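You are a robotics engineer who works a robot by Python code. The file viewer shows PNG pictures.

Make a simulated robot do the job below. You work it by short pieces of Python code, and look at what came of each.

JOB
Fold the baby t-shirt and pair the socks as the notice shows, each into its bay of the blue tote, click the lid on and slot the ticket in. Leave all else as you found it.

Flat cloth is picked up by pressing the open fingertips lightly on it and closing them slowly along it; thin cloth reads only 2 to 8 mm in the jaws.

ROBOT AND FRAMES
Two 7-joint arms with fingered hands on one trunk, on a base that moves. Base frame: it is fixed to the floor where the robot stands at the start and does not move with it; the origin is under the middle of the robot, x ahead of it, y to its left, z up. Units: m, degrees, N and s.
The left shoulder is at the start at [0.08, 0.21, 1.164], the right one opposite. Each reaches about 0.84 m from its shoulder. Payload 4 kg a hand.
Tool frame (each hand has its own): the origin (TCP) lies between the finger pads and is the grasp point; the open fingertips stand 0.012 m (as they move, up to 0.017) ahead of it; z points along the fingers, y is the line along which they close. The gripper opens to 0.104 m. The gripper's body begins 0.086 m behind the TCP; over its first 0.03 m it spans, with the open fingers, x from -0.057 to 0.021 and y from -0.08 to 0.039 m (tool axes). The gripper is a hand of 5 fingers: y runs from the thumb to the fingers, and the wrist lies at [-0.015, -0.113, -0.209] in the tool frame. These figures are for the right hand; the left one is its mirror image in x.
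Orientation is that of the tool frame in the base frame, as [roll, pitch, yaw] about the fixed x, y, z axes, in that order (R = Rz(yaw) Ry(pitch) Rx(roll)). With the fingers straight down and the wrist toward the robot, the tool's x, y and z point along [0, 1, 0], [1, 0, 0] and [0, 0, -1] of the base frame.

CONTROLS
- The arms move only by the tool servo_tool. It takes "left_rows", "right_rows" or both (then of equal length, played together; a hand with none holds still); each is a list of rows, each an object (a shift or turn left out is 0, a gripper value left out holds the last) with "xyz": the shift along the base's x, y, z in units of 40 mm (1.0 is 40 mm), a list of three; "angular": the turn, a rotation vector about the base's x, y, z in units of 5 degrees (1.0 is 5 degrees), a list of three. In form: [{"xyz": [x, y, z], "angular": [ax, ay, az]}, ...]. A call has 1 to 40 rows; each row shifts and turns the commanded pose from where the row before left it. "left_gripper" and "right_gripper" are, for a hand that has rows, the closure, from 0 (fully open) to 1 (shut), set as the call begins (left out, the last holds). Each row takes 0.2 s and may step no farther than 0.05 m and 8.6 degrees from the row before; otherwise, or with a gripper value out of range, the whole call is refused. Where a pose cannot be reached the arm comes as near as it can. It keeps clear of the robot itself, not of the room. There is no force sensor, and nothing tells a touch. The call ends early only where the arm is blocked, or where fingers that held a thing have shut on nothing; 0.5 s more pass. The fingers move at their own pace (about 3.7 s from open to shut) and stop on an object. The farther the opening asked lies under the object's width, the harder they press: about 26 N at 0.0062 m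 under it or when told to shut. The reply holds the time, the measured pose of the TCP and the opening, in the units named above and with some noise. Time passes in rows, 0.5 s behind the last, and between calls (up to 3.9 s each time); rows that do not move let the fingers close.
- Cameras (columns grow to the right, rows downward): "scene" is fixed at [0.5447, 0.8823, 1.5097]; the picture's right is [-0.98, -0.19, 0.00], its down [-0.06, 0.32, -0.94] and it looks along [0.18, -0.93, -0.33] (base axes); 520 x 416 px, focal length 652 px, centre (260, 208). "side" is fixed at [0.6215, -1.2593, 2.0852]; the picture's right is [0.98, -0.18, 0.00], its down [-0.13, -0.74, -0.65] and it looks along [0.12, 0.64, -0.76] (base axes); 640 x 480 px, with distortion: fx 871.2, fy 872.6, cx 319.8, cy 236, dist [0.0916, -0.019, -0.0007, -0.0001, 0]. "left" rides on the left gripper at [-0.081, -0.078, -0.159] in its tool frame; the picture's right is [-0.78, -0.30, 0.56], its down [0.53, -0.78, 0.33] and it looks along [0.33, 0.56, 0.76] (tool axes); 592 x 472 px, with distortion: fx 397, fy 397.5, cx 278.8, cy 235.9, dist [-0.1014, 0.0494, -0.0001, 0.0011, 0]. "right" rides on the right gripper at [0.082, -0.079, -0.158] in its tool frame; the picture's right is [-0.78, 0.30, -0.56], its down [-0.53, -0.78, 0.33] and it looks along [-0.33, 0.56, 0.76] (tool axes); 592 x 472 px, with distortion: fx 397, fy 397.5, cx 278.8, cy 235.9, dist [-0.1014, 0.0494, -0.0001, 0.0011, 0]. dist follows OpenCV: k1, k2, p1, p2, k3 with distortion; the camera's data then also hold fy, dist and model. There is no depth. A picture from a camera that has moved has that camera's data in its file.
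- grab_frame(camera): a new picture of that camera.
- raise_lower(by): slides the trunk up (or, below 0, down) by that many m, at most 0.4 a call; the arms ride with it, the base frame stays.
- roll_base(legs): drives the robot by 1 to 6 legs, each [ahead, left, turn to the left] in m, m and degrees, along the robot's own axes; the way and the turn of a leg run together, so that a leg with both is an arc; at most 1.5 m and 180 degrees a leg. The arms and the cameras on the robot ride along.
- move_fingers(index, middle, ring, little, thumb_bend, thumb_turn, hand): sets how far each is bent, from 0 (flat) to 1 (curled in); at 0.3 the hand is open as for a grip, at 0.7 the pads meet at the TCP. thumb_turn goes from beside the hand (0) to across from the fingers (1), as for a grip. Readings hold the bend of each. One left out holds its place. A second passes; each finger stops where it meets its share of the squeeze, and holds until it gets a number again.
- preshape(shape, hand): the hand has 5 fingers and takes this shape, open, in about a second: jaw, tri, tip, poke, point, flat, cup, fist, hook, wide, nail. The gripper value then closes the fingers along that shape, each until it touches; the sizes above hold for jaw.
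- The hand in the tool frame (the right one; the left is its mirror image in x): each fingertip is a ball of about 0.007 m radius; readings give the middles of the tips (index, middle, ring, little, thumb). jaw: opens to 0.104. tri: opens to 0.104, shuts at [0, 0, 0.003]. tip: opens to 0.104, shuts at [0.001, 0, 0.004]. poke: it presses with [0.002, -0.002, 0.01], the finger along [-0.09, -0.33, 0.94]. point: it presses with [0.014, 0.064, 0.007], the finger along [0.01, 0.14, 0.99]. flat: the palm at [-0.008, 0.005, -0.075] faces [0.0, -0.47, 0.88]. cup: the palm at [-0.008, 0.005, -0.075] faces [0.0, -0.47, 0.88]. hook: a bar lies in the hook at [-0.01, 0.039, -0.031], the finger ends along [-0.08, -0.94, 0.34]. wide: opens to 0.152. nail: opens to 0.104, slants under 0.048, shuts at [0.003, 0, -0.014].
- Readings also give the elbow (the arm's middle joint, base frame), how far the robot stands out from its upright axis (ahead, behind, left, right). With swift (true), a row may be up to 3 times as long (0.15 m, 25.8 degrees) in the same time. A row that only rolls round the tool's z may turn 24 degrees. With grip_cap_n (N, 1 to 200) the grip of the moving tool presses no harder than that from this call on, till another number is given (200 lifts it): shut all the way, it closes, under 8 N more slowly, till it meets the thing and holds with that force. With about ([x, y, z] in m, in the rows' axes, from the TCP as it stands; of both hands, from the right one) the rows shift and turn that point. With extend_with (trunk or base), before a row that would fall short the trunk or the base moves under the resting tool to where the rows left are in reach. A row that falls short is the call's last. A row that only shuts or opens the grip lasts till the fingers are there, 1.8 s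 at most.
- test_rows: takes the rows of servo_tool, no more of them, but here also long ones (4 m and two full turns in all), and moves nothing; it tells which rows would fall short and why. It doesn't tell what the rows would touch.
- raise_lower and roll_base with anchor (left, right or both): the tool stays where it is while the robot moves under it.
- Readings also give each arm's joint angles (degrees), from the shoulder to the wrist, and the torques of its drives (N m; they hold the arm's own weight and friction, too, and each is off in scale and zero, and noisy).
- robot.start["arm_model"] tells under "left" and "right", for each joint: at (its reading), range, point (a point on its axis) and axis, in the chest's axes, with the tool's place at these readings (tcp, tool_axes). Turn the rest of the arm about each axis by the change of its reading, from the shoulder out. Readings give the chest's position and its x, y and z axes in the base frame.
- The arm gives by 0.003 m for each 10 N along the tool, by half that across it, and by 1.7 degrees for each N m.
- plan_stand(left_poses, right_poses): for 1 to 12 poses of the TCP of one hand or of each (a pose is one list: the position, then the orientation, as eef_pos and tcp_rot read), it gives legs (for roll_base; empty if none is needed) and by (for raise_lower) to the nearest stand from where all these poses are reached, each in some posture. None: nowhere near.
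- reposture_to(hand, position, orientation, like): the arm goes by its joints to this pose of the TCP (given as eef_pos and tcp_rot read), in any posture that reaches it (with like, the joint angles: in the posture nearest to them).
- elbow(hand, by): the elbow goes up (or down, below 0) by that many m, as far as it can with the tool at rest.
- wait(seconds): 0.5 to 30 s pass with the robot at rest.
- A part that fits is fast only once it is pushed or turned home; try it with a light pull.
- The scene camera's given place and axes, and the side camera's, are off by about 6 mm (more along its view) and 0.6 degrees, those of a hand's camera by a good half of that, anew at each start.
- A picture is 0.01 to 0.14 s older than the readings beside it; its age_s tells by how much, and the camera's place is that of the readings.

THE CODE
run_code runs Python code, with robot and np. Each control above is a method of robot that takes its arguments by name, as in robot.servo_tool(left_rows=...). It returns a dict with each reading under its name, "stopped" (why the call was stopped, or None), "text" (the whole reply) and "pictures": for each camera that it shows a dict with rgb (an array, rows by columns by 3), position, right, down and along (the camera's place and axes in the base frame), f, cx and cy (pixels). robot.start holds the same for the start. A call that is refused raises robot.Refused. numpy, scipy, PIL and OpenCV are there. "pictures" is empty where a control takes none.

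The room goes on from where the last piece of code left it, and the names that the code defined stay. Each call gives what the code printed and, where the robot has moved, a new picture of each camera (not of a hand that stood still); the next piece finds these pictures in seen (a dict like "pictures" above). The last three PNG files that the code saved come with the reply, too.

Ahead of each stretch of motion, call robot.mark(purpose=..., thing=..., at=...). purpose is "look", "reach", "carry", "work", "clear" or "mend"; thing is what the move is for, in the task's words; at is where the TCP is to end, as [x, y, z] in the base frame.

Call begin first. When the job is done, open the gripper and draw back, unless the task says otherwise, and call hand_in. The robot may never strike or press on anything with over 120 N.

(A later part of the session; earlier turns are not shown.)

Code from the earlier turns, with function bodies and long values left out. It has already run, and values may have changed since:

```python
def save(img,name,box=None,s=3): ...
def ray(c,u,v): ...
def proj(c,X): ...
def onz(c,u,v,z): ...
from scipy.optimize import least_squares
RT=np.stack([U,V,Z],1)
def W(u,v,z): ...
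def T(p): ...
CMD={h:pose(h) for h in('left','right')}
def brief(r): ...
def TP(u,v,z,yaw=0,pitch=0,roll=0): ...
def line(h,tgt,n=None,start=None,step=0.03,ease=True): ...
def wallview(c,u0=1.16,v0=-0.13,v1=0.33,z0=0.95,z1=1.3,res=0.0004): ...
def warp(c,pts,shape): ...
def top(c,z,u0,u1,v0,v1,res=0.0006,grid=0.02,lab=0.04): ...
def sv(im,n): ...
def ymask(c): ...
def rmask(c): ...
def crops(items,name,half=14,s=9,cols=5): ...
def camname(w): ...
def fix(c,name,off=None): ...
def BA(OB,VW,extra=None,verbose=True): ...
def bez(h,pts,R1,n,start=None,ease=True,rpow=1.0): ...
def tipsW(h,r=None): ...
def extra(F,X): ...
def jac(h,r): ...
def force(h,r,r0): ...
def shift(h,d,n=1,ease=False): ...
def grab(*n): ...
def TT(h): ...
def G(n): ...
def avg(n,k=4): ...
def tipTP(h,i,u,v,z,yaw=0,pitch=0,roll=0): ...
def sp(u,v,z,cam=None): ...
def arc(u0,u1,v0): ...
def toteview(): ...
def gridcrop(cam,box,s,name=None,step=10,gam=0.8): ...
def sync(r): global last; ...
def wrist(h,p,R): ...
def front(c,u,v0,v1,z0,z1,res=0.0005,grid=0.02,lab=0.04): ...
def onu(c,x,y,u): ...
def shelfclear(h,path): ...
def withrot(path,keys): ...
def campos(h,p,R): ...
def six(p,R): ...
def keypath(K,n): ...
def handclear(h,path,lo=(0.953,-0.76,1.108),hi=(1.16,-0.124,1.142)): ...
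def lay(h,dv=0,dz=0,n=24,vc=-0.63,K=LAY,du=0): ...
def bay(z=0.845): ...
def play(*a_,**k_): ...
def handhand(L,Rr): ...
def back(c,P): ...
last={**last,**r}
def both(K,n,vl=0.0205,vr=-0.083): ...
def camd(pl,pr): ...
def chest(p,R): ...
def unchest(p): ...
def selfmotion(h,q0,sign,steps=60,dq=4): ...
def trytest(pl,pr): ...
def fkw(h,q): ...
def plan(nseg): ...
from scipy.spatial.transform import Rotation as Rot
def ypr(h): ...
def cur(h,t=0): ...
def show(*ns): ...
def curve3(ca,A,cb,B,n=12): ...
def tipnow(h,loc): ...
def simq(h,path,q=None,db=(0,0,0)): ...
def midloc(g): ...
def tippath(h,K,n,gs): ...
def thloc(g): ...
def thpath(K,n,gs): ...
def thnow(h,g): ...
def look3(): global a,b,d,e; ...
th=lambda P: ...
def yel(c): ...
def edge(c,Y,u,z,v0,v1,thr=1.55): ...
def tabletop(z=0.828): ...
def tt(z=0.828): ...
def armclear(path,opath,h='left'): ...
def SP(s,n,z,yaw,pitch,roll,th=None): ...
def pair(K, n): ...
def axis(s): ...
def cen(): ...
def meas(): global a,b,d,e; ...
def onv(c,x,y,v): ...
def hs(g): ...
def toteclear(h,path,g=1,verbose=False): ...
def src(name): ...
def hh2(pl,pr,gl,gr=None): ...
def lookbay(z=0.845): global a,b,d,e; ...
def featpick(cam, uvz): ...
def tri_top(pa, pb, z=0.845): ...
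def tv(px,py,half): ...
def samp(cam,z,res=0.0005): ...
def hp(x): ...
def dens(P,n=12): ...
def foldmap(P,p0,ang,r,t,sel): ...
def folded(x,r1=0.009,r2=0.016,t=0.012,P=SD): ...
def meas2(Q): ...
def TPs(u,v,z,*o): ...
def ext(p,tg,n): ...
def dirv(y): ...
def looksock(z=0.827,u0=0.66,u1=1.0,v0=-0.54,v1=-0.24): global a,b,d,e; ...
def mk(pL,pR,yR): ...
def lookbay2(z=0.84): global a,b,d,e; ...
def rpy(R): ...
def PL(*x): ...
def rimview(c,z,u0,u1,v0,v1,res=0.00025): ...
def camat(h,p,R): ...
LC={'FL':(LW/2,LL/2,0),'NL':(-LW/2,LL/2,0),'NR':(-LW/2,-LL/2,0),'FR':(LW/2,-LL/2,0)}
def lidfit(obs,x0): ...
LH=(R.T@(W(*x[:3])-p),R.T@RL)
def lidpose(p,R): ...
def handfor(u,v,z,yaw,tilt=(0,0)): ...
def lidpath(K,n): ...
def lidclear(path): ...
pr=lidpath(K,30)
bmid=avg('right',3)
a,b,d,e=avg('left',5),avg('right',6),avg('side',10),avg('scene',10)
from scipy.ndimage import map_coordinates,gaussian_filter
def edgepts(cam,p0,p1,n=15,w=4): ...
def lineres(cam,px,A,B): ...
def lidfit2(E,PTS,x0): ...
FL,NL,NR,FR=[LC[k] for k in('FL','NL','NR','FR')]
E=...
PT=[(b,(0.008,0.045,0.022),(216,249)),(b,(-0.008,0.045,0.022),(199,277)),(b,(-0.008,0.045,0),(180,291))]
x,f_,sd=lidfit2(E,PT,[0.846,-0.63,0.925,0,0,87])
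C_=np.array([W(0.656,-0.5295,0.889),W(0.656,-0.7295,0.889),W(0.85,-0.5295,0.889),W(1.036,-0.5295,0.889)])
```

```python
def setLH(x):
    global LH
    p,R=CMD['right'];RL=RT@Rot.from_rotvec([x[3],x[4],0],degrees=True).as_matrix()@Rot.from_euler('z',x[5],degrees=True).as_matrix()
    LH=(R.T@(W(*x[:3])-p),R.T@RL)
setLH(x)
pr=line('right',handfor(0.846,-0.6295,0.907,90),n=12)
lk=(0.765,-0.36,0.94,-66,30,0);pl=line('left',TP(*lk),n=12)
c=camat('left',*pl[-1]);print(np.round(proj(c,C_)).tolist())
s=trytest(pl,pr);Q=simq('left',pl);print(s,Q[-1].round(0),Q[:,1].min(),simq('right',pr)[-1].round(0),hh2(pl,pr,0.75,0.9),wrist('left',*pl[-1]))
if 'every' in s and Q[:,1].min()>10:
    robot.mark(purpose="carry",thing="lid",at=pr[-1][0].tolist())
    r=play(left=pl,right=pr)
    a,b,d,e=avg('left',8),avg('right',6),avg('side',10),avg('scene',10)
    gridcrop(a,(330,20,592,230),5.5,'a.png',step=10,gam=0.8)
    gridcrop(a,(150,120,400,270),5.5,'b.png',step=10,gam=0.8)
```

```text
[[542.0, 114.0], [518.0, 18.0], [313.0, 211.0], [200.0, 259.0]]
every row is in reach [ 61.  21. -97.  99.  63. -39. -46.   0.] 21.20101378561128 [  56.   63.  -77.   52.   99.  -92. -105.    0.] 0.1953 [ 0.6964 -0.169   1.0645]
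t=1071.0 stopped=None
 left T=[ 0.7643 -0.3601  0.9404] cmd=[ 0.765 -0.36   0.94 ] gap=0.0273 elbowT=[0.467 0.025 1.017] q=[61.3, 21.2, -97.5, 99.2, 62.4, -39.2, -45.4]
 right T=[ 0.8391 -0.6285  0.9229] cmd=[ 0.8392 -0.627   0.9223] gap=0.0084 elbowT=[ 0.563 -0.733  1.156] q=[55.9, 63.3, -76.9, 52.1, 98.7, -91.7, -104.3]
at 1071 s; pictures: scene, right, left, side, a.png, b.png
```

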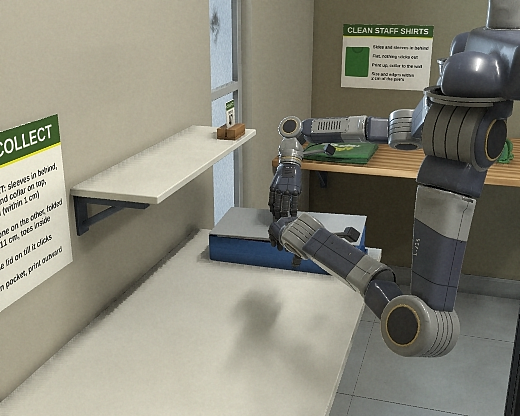

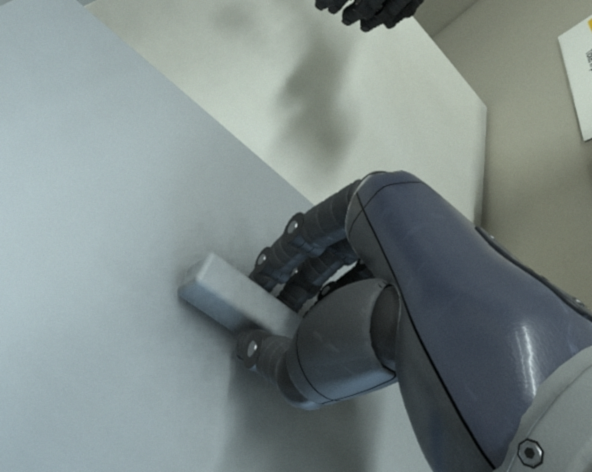

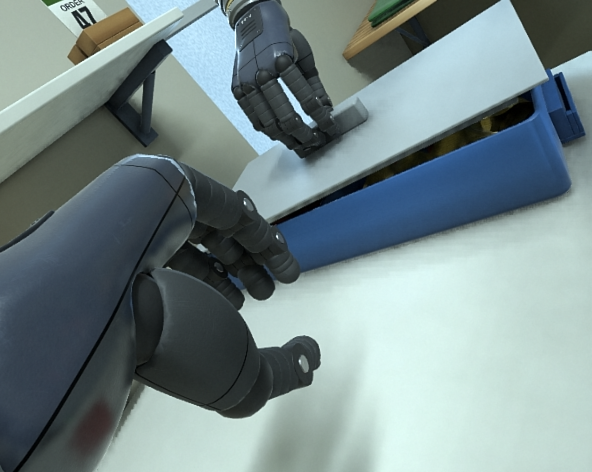

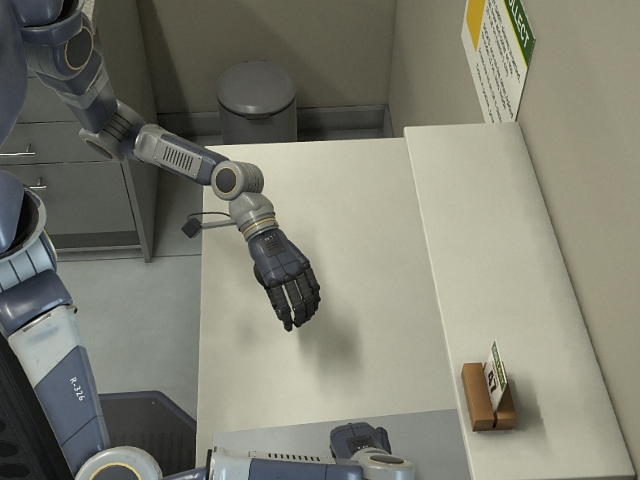

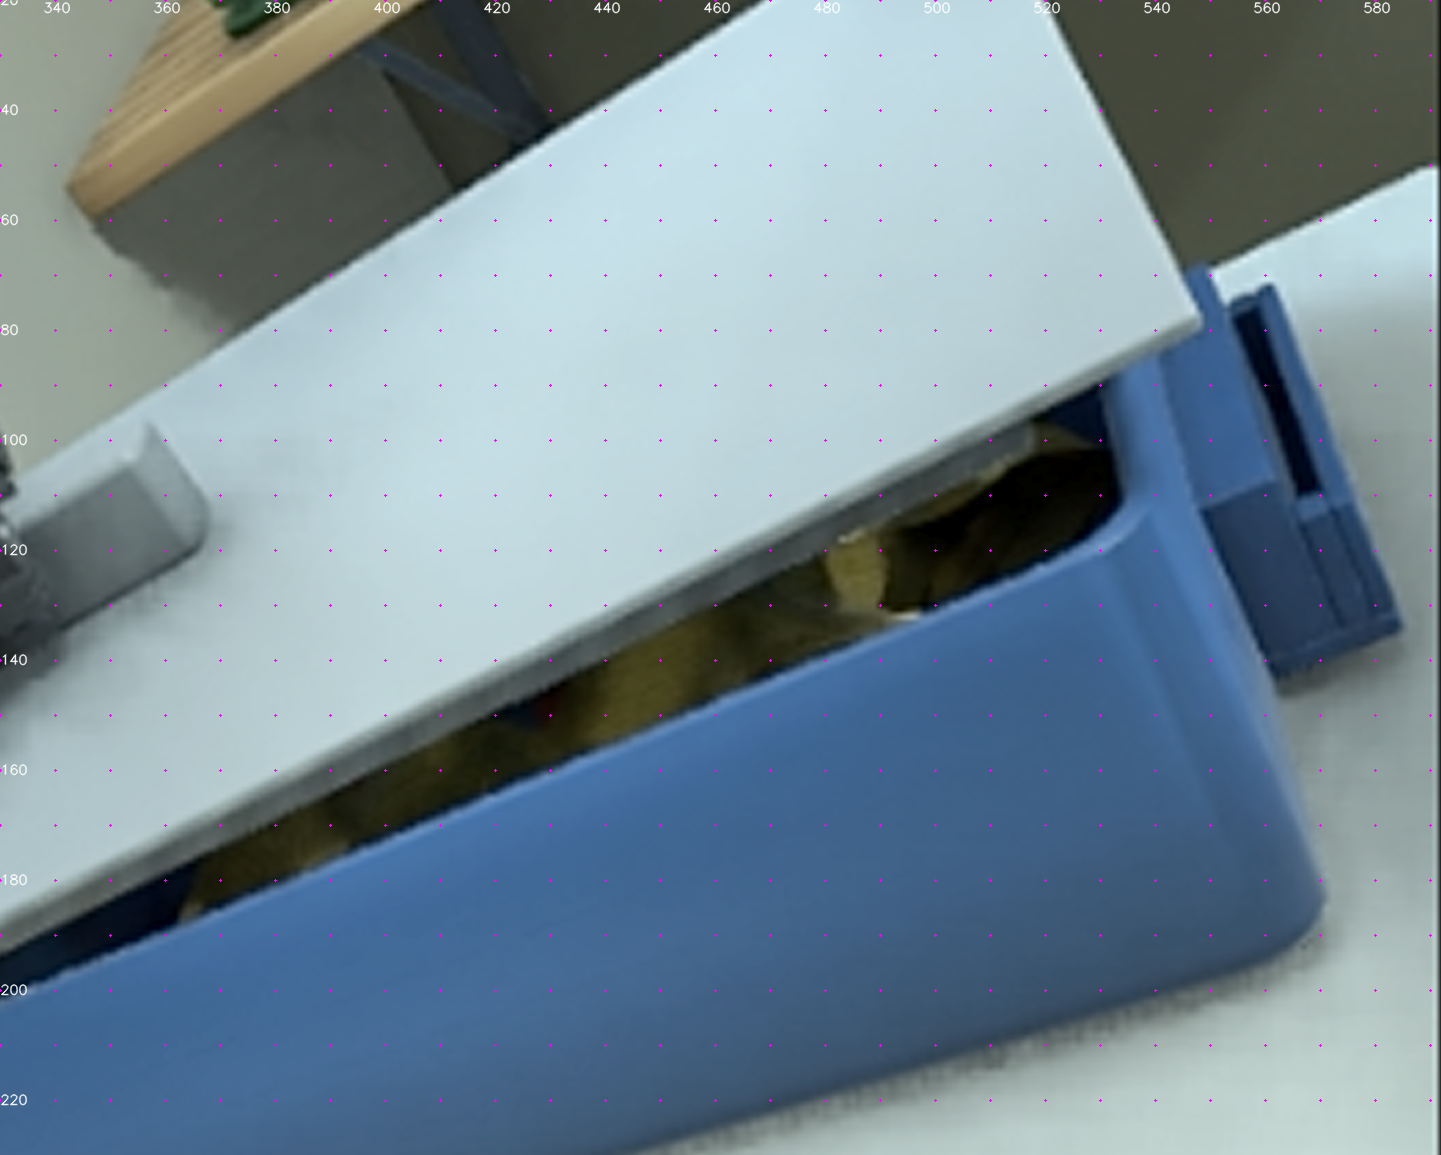

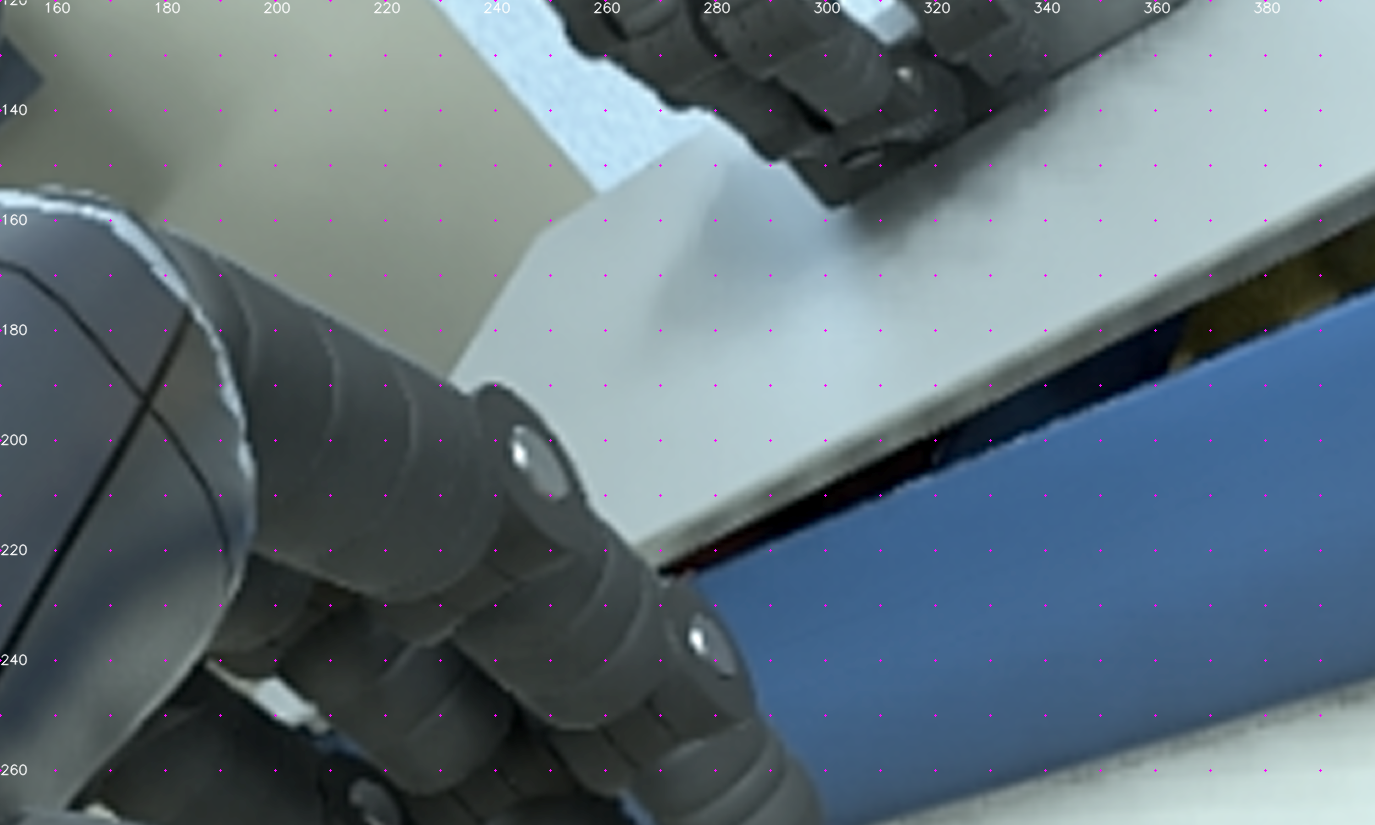

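```python
print({k:v for k,v in r.items() if k.startswith('right') and 'orque' not in k})
def autofit(x0,verbose=True):
    x=np.array(x0,float)
    for w in(5,2.5):
        R=RT@Rot.from_rotvec([x[3],x[4],0],degrees=True).as_matrix()@Rot.from_euler('z',x[5],degrees=True).as_matrix();c=W(*x[:3])
        def pp(cam,A,B,f):return np.ravel(proj(cam,(c+R@(np.array(A)+f*(np.array(B)-np.array(A))))[None]))[:2]
        def ed(cam,A,B,f0,f1,n):
            return (cam,A,B,np.array([edgepts(cam,pp(cam,A,B,f),pp(cam,A,B,f+0.01),1,w*(2 if cam is b else 1))[0] for f in np.linspace(f0,f1,n)]))
        E=[ed(d,FL,FR,0.03,0.95,14),ed(b,FL,FR,0.04,0.42,10),ed(a,NL,NR,0.03,0.27,8),ed(a,NL,NR,0.87,0.97,3),ed(a,FL,NL,0.12,0.9,8),ed(a,FL,FR,0.02,0.68,12),ed(a,FR,NR,0.55,0.9,4)]
        x,f_,sd=lidfit2(E,[],x)
    if verbose:
        print(x.round(4),sd.round(4));i=0
        for e_ in E:n=len(e_[3]);print((f_[i:i+n]*np.sqrt(n/4)).round(1));i+=n
    return x
x=autofit([0.846,-0.630,0.907,0,0,92.8])
# tote as seen by the left camera
for nm,px in {'rim left 1':(400,172.5),'rim left 2':(500,132),'rim left 3':(290,219)}.items():print(nm,T(onz(a,*px,0.889)).round(4),onv(a,*px,-0.5325).round(4))
print(T(onz(a,584.5,134.5,0.8215)).round(4),T(onz(a,561.5,107.5,0.854)).round(4),T(onz(a,548,111.5,0.854)).round(4))
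```

```text
{'right_eef_pos': [0.7647, -0.7172, 0.9229], 'right_tcp_rot': [178.5, 0.7, -179.3], 'right_finger_gap': 0.0084, 'right_shape': 'jaw', 'right_bend': [0.65, 0.66, 0.67, 0.71, 0.64, 1.0], 'right_fingertips': [[0.0073, 0.0131, 0.0045], [-0.0116, 0.0121, 0.0037], [-0.0295, 0.0106, 0.0011], [-0.0415, 0.0061, -0.0129], [0.0001, -0.0151, 0.0022]], 'right_joint angles': [55.9, 63.3, -76.9, 52.1, 98.7, -91.7, -104.3], 'right_elbow': [0.479, -0.791, 1.156], "right joints allow a turn about the tool's z of": [190.0, -80.0]}
[ 0.8437 -0.6294  0.9071 -1.364   0.6774 93.4182] [0.0002 0.0003 0.0001 0.0942 0.0625 0.1193]
[ 1.1  0.5  0.9  0.6  0.4  0.5  0.4  0.5  0.4  0.1  0.2  0.1  0.2 -0.1]
[ 0.4  0.   0.3  0.2 -0.1 -0.3 -0.5 -0.7 -0.8 -0.9]
[ 0.1  0.1  0.   0.   0.1 -0.   0.   0.1]
[0.1 0.2 0. ]
[-0.  -0.  -0.   0.  -0.2 -0.1 -0.1 -0.1]
[-0.5 -0.5 -0.4 -0.3 -0.2 -0.2  1.2 -0.2 -0.2  0.8  0.3  0.2]
[ 1.4  0.  -0.1 -0.2]
rim left 1 [ 0.7597 -0.5331  0.889 ] [ 0.7594 -0.5325  0.8893]
rim left 2 [ 0.6825 -0.5314  0.889 ] [ 0.6827 -0.5325  0.8884]
rim left 3 [ 0.8812 -0.5324  0.889 ] [ 0.8813 -0.5325  0.8889]
[ 0.6411 -0.5969  0.8215] [ 0.6479 -0.5936  0.854 ] [ 0.657 -0.596  0.854]
at 1071 s; pictures: none, as the robot has not moved
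```

```python
setLH(x)
pr=line('right',handfor(0.846,-0.6295,0.904,90),n=5)
r=play(right=pr,quiet=True);print(r['right_bend'],r['right_finger_gap'])
a,b,d=avg('left',6),avg('right',5),avg('side',8)
save(a['rgb'],'a.png',(230,0,592,240),4)
x=autofit([0.846,-0.6295,0.904,0,0,90])
```

```text
[0.65, 0.66, 0.67, 0.71, 0.64, 1.0] 0.0084
[ 0.8465 -0.6296  0.9034  0.3098 -0.4628 90.1555] [0.0002 0.0003 0.0001 0.0929 0.0633 0.1183]
[ 1.1  1.   0.8  0.6  0.5  0.4  0.3  0.6  0.6  0.3  0.4  0.4  0.2 -0. ]
[ 0.1  0.2  0.2  0.2 -0.  -0.3 -0.6 -0.8 -0.9 -1.1]
[-0.3 -0.3 -0.3 -0.2 -0.2 -0.1 -0.1 -0.1]
[0.3 0.5 0.4]
[-0.   0.  -0.  -0.1 -0.2 -0.1 -0.1 -0.1]
[ 1.4 -1.1 -0.9  1.2  0.9 -0.5 -0.6 -0.2 -0.4 -0.1  0.1 -0.2]
[ 2.6 -0.3 -0.4 -0.4]
at 1072 s; pictures: scene, right, side, a.png
```

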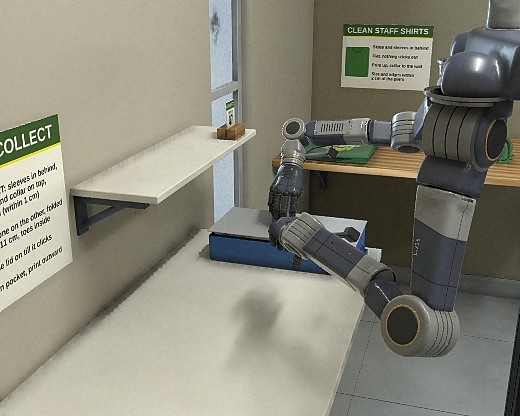

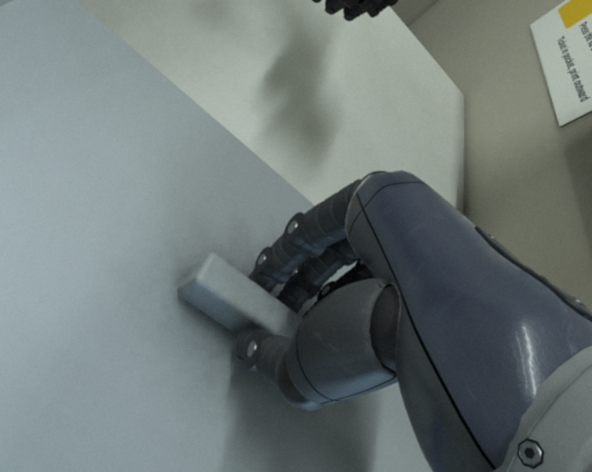

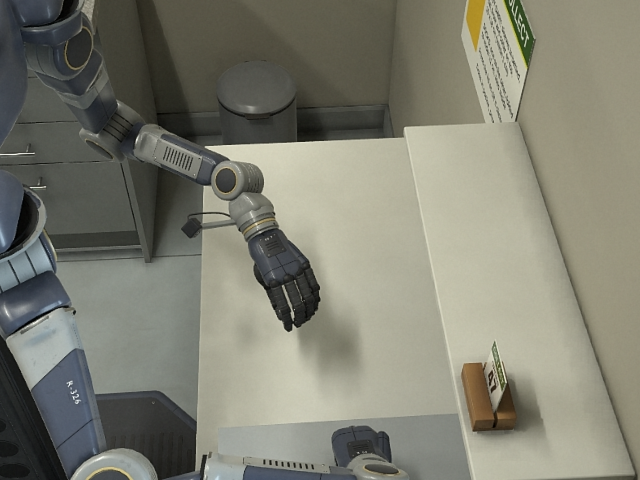

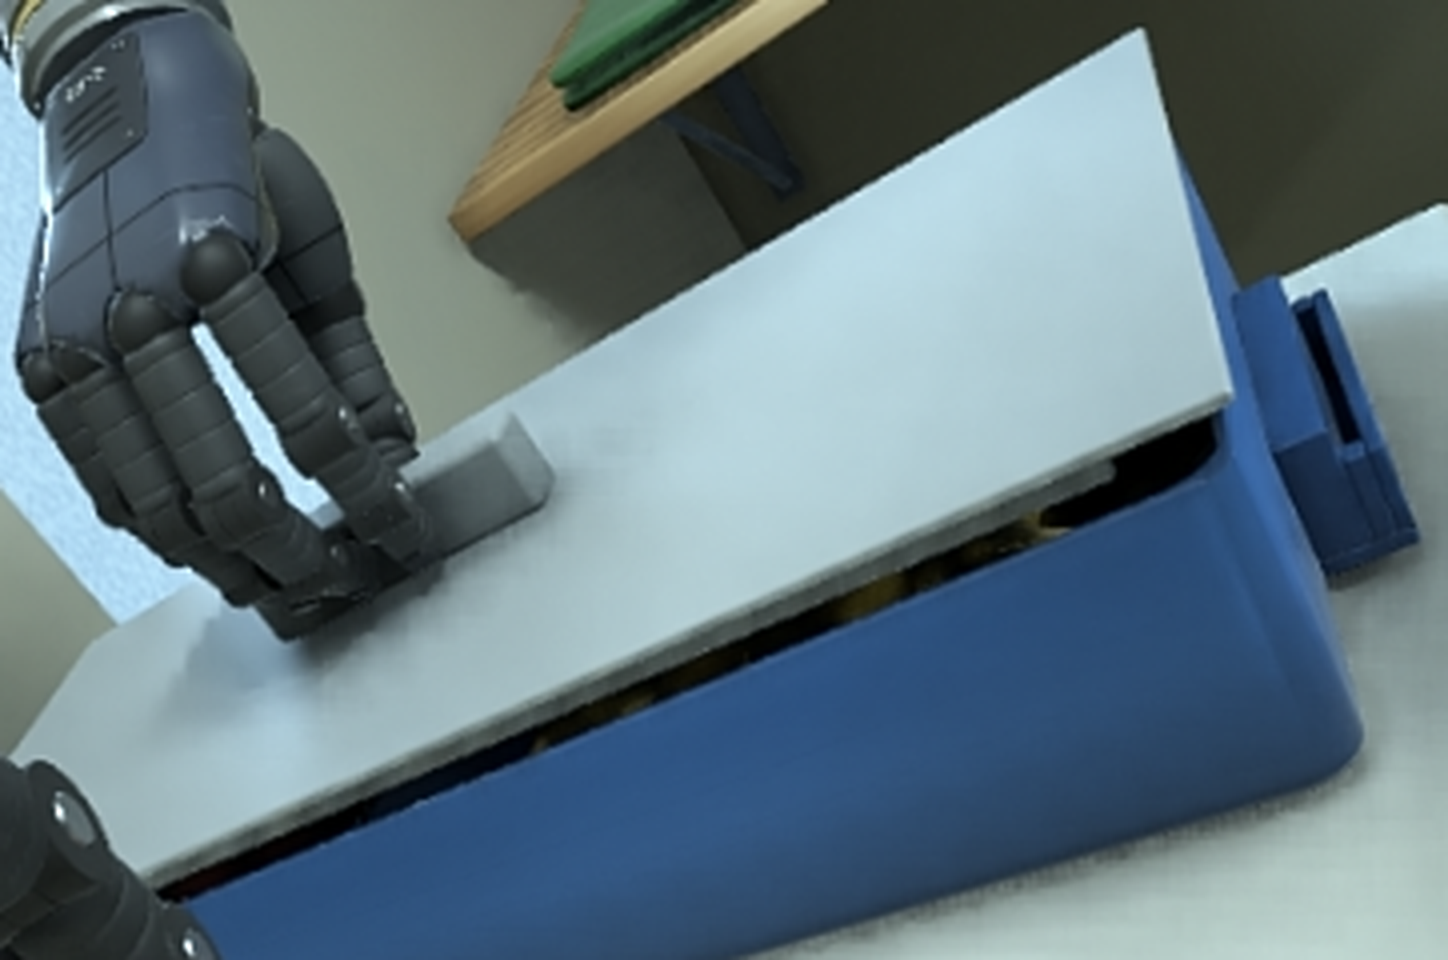

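```python
setLH([x[0],x[1],x[2],x[3]*0.6,x[4]*0.6,x[5]])
refL=dict(last)
pr=line('right',handfor(0.846,-0.6295,0.8915,90),n=6)
robot.mark(purpose="work",thing="lid",at=pr[-1][0].tolist())
r=play(right=pr);print(r['right_bend'],force('right',r,refL).round(1))
a,b,d=avg('left',6),avg('right',5),avg('side',8)
save(a['rgb'],'a.png',(230,0,592,240),4)
x=autofit([0.846,-0.6295,0.893,0,0,90])
```

```text
t=1074.1 stopped=None
 left T=[ 0.7644 -0.3599  0.9401] cmd=[ 0.765 -0.36   0.94 ] gap=0.0273 elbowT=[0.468 0.025 1.017] q=[61.0, 21.3, -97.2, 99.0, 62.6, -39.1, -45.5]
 right T=[ 0.842  -0.6281  0.9118] cmd=[ 0.841  -0.627   0.9074] gap=0.0086 elbowT=[ 0.559 -0.731  1.147] q=[56.5, 61.3, -75.9, 51.0, 98.5, -89.6, -104.5]
[0.66, 0.66, 0.67, 0.71, 0.64, 1.0] [ 2.  -1.1  7. ]
[ 0.8465 -0.629   0.8961 -2.5211 -0.0664 89.694 ] [0.0002 0.0003 0.0001 0.0944 0.065  0.1166]
[0.4 0.6 0.6 0.6 0.4 0.2 0.4 0.6 0.6 0.1 0.2 0.3 0.3 0.2]
[-0.5  0.4  0.2  0.2 -0.  -0.1 -0.3 -0.4 -0.5 -0.6]
[ 0.1  0.   0.   0.1  0.   0.   0.2 -0. ]
[-0.6  0.   0.4]
[ 0.   0.   0.   0.1 -0.1  0.  -0.   0.1]
[ 0.3  0.2  0.2  0.   0.1 -0.1 -0.  -1.6 -1.5 -0.1 -1.2  2.6]
[-1.1  0.5  0.2  0.2]
at 1074 s; pictures: scene, right, side, a.png
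```

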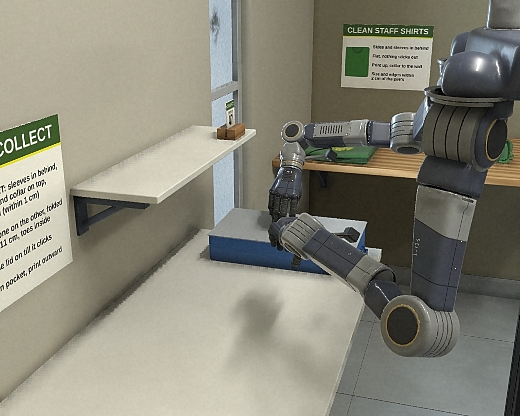

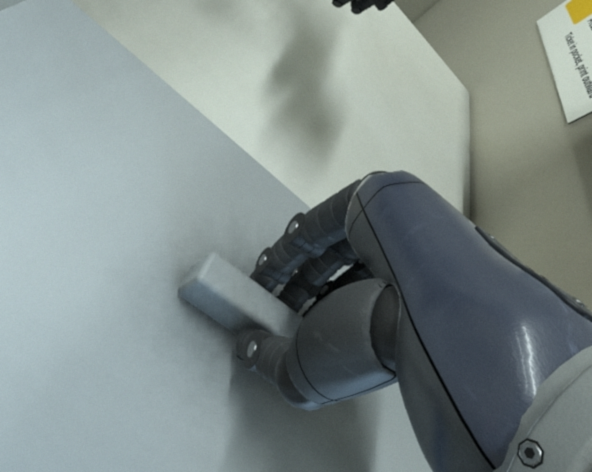

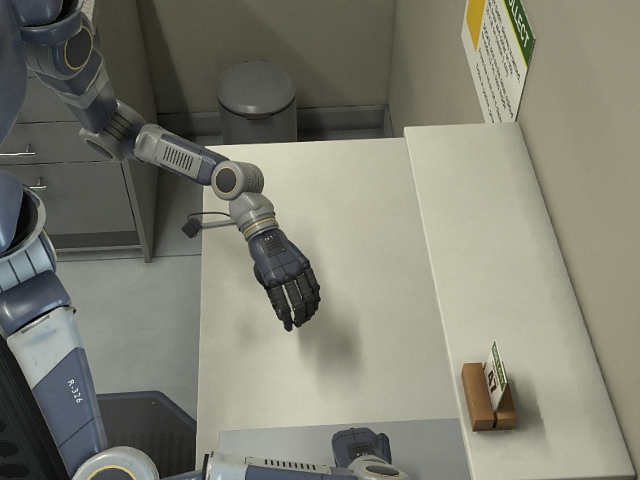

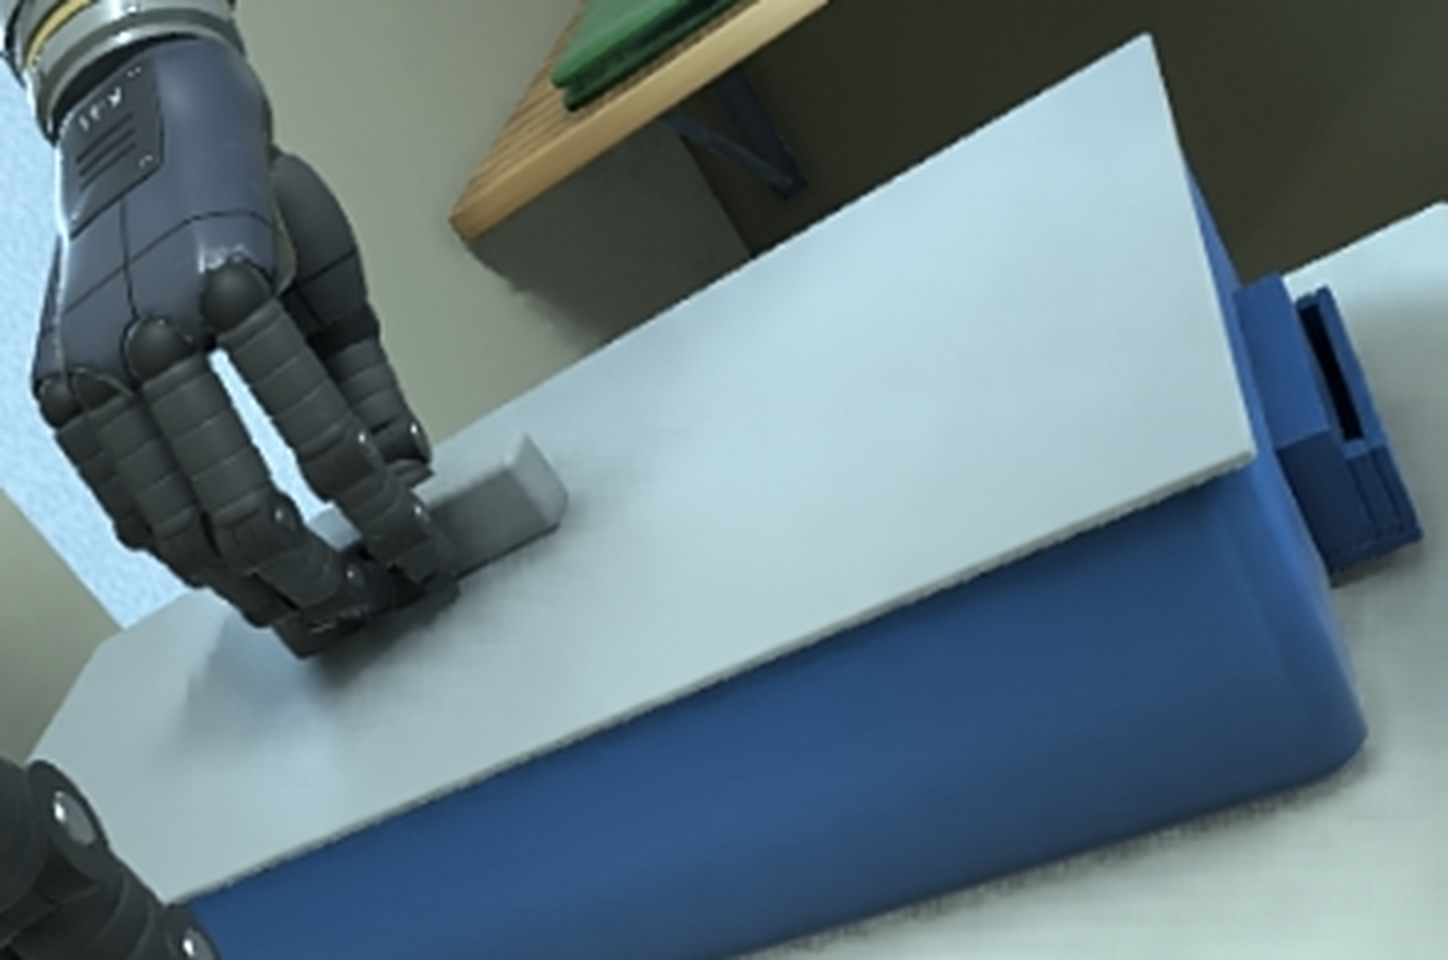

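```python
pr=lidpath([(0,0.846,-0.6295,0.8915,90),(1,0.846,-0.629,0.8935,90.15),(3,0.846,-0.6275,0.8935,90.3),(5,0.846,-0.6275,0.8915,90.3)],5)
r=play(right=pr);print(r['right_bend'],force('right',r,refL).round(1))
a,b,d=avg('left',6),avg('right',5),avg('side',8)
save(a['rgb'],'a.png',(230,0,592,240),4)
x=autofit([0.846,-0.629,0.893,-0.5,0,90])
```

```text
t=1075.3 stopped=None
 left T=[ 0.7641 -0.3605  0.9404] cmd=[ 0.765 -0.36   0.94 ] gap=0.0273 elbowT=[0.468 0.025 1.016] q=[61.0, 21.3, -97.2, 99.2, 62.5, -39.2, -45.4]
 right T=[ 0.84   -0.6276  0.9093] cmd=[ 0.841  -0.625   0.9074] gap=0.0097 elbowT=[ 0.557 -0.733  1.149] q=[56.9, 61.6, -77.4, 51.4, 99.5, -88.9, -104.4]
[0.66, 0.66, 0.68, 0.71, 0.64, 1.0] [-0.5 -2.   4.5]
[ 0.846  -0.6279  0.8935 -0.859   0.0303 89.8333] [0.0002 0.0003 0.0001 0.094  0.0645 0.1168]
[0.2 0.2 0.6 0.4 0.1 0.1 0.4 0.5 0.2 0.2 0.4 0.4 0.3 0.4]
[-0.1  0.2  0.2  0.1 -0.  -0.  -0.2 -0.4 -0.3 -0.5]
[0.3 0.3 0.3 0.3 0.2 0.2 0.2 0.2]
[-1.3  0.1  0. ]
[0.  0.1 0.  0.1 0.1 0.  0.1 0.1]
[-0.2 -0.2 -0.2 -0.2 -0.3 -0.4 -0.2 -0.3 -0.5 -0.3 -0.6  2.5]
[-2.6  1.5  0.1  0.1]
at 1075 s; pictures: scene, side, a.png
```

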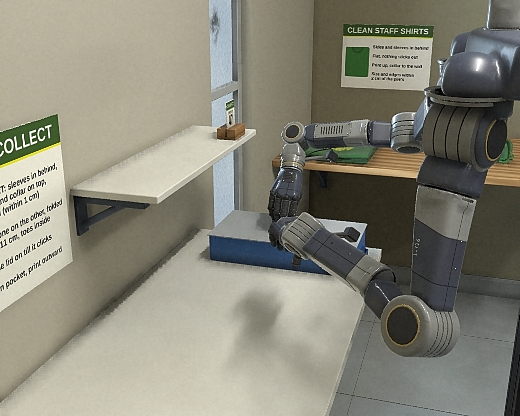

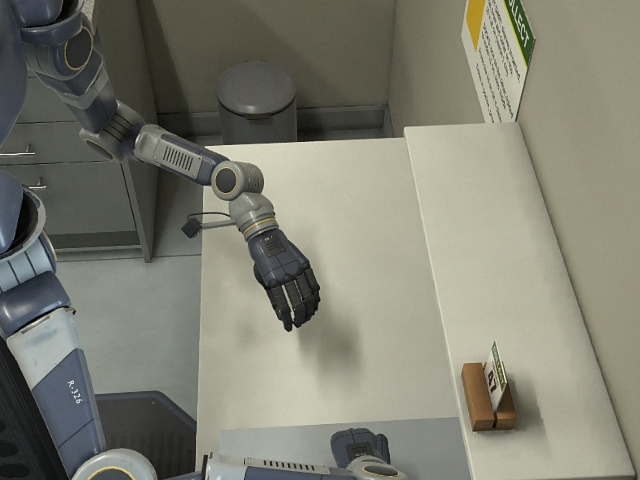

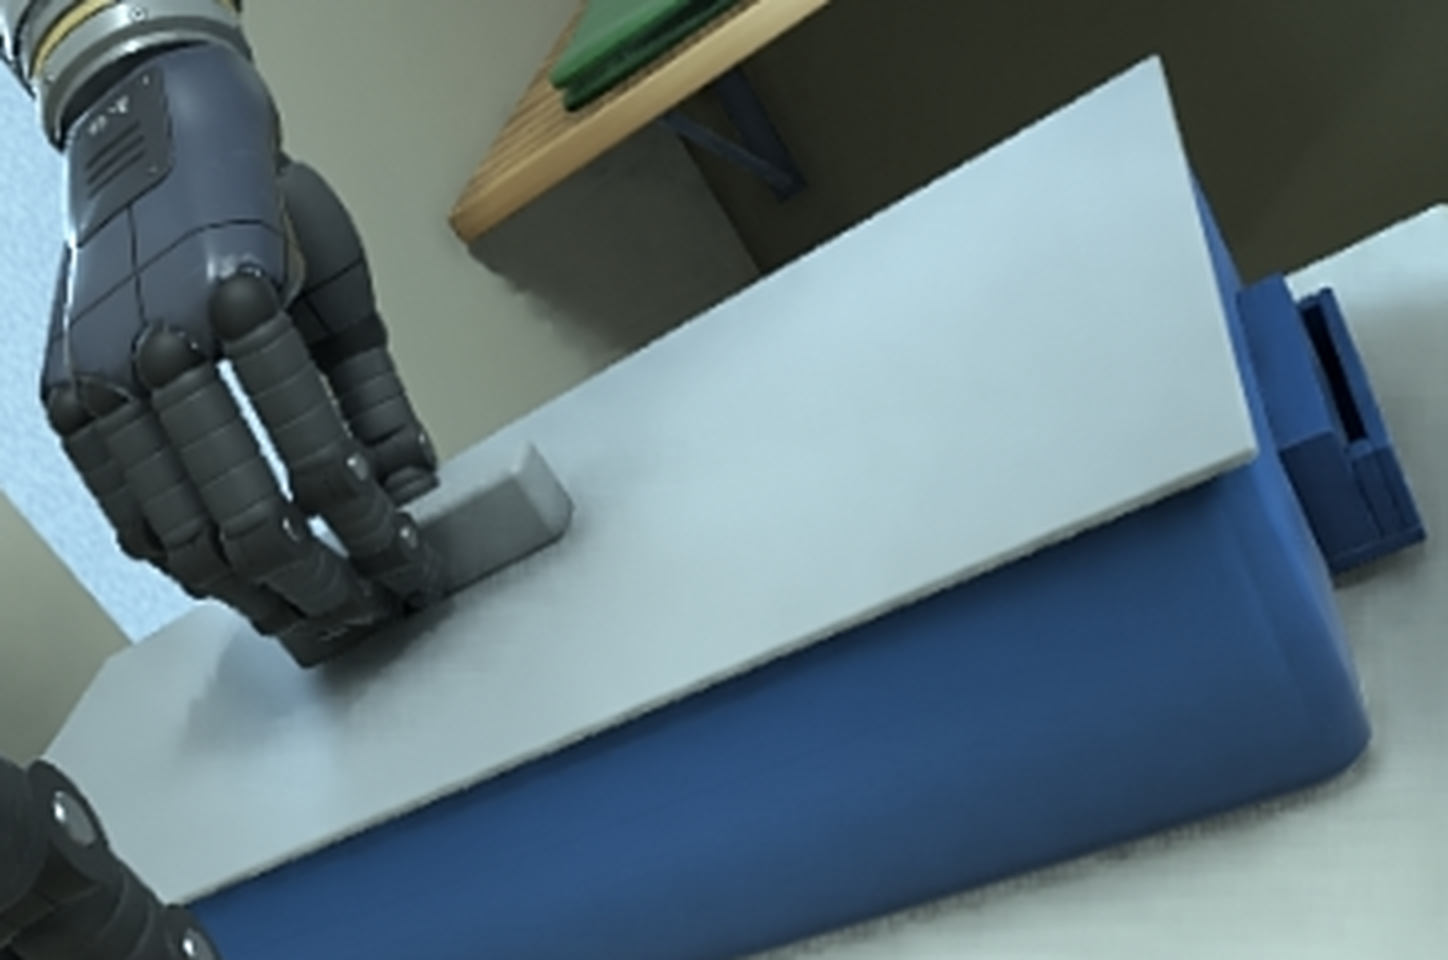

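```python
pr=lidpath([(0,0.846,-0.6275,0.8915,90.3),(5,0.846,-0.6285,0.880,90.1),(6,0.846,-0.6285,0.880,90.1)],6)
r=play(right=pr);print(r['right_bend'],force('right',r,refL).round(1),r['right_fingertips'])
a,b,d=avg('left',6),avg('right',5),avg('side',8)
save(a['rgb'],'a.png',(230,0,592,240),4)
x=autofit([0.846,-0.629,0.892,0,0,90])
```

```text
t=1076.6 stopped=None
 left T=[ 0.7637 -0.3591  0.9402] cmd=[ 0.765 -0.36   0.94 ] gap=0.0273 elbowT=[0.468 0.025 1.017] q=[60.7, 21.4, -96.9, 98.9, 62.7, -39.2, -45.6]
 right T=[ 0.8429 -0.6273  0.9074] cmd=[ 0.841  -0.626   0.8959] gap=0.0089 elbowT=[ 0.56  -0.731  1.148] q=[56.2, 61.4, -76.9, 50.1, 99.4, -88.5, -105.5]
[0.66, 0.67, 0.68, 0.71, 0.64, 1.0] [ 2.  -3.4 23.6] [[0.0083, 0.0118, 0.0042], [-0.0102, 0.0113, 0.0042], [-0.0281, 0.0112, 0.0003], [-0.0417, 0.0068, -0.0128], [0.001, -0.0146, 0.0027]]
[ 0.8464 -0.628   0.8923 -0.8571  0.0339 89.8633] [0.0002 0.0003 0.0001 0.0943 0.0646 0.1171]
[0.5 0.6 0.4 0.4 0.3 0.3 0.4 0.3 0.4 0.4 0.5 0.5 0.5 0.3]
[ 1.4 -0.1  0.2 -0.1 -0.2 -0.4 -0.5 -0.6 -0.6 -0.7]
[0.3 0.3 0.2 0.2 0.2 0.2 0.2 0.2]
[-0.8  0.1  0.1]
[ 0.   0.  -0.   0.1  0.1 -0.1 -0.1  0. ]
[-0.3 -0.3 -0.2 -0.3 -0.3 -0.2 -0.3 -0.3 -0.3 -0.3 -0.7  2.4]
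[-2.3  2.   0.2  0. ]
at 1077 s; pictures: scene, side, a.png
```

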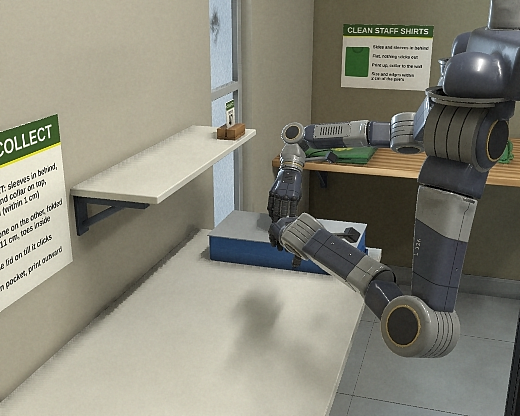

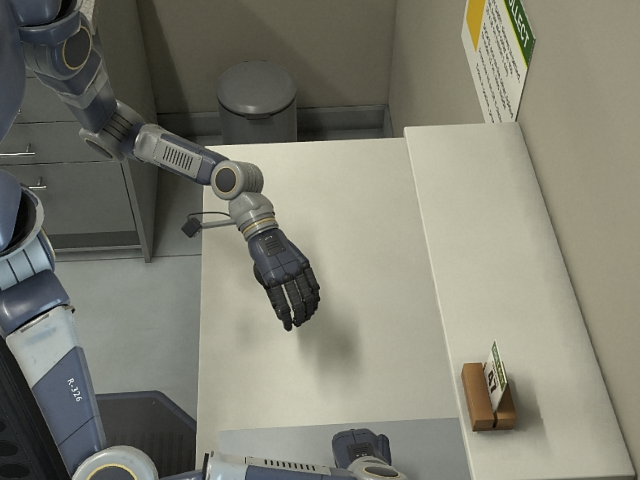

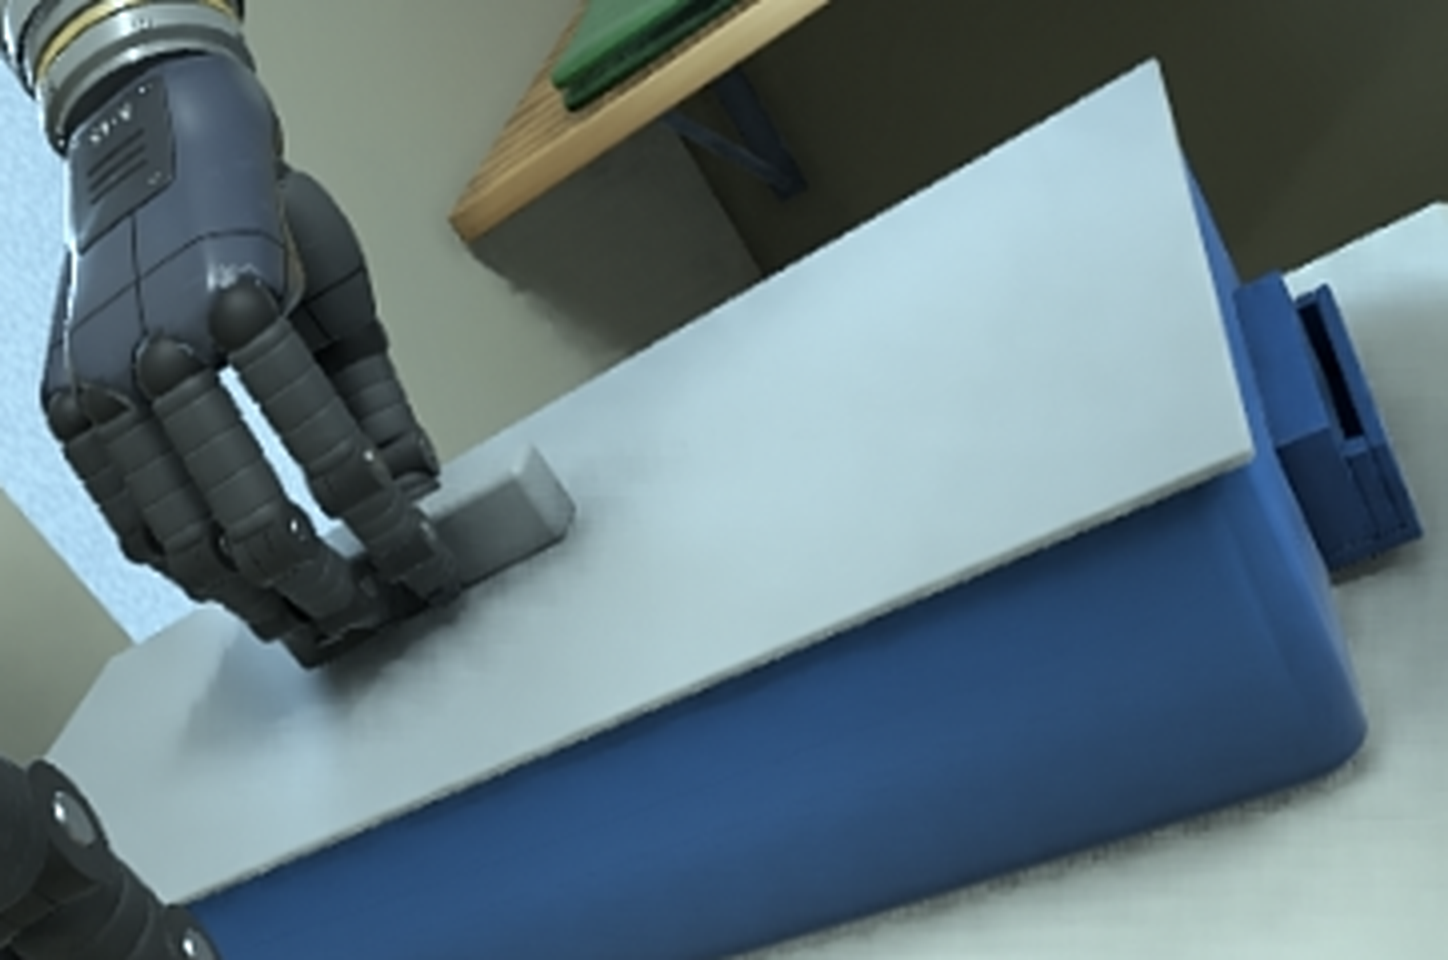

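```python
a0=a
pr=lidpath([(0,0.846,-0.6285,0.880,90.1),(3,0.846,-0.6285,0.892,90.1),(5,0.846,-0.6285,0.897,90.1),(6,0.846,-0.6285,0.897,90.1)],6)
r=play(right=pr);print(force('right',r,refL).round(1))
a,b,d=avg('left',6),avg('right',5),avg('side',8)
save(a['rgb'],'a.png',(230,0,592,270),4)
x=autofit([0.846,-0.628,0.896,-0.8,0,90],False);print(x.round(4))
for c in(a0,a):
    print([onv(c,*q,-0.5290).round(4)[2] for q in edgepts(c,(320,259),(545,199),5,6)],[onv(c,*q,-0.526).round(4)[2] for q in edgepts(c,(300,216),(520,123),5,5)])
```

```text
t=1078.0 stopped=None
 left T=[ 0.7645 -0.3606  0.9405] cmd=[ 0.765 -0.36   0.94 ] gap=0.0273 elbowT=[0.467 0.025 1.016] q=[61.2, 21.3, -97.3, 99.3, 62.4, -39.3, -45.3]
 right T=[ 0.8405 -0.6276  0.9109] cmd=[ 0.841  -0.626   0.9129] gap=0.0081 elbowT=[ 0.557 -0.732  1.147] q=[57.0, 61.4, -76.7, 51.9, 98.9, -89.3, -103.9]
[-1.  -0.5 -6.9]
[ 0.844  -0.6279  0.8943 -0.6861 -0.6735 89.6475]
[np.float64(0.8247), np.float64(0.8232), np.float64(0.823), np.float64(0.8231), np.float64(0.8199)] [np.float64(0.8914), np.float64(0.8911), np.float64(0.8913), np.float64(0.891), np.float64(0.8909)]
[np.float64(0.8261), np.float64(0.8254), np.float64(0.8244), np.float64(0.8237), np.float64(0.8228)] [np.float64(0.8933), np.float64(0.8923), np.float64(0.8916), np.float64(0.891), np.float64(0.8905)]
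at 1078 s; pictures: scene, right, side, a.png
```

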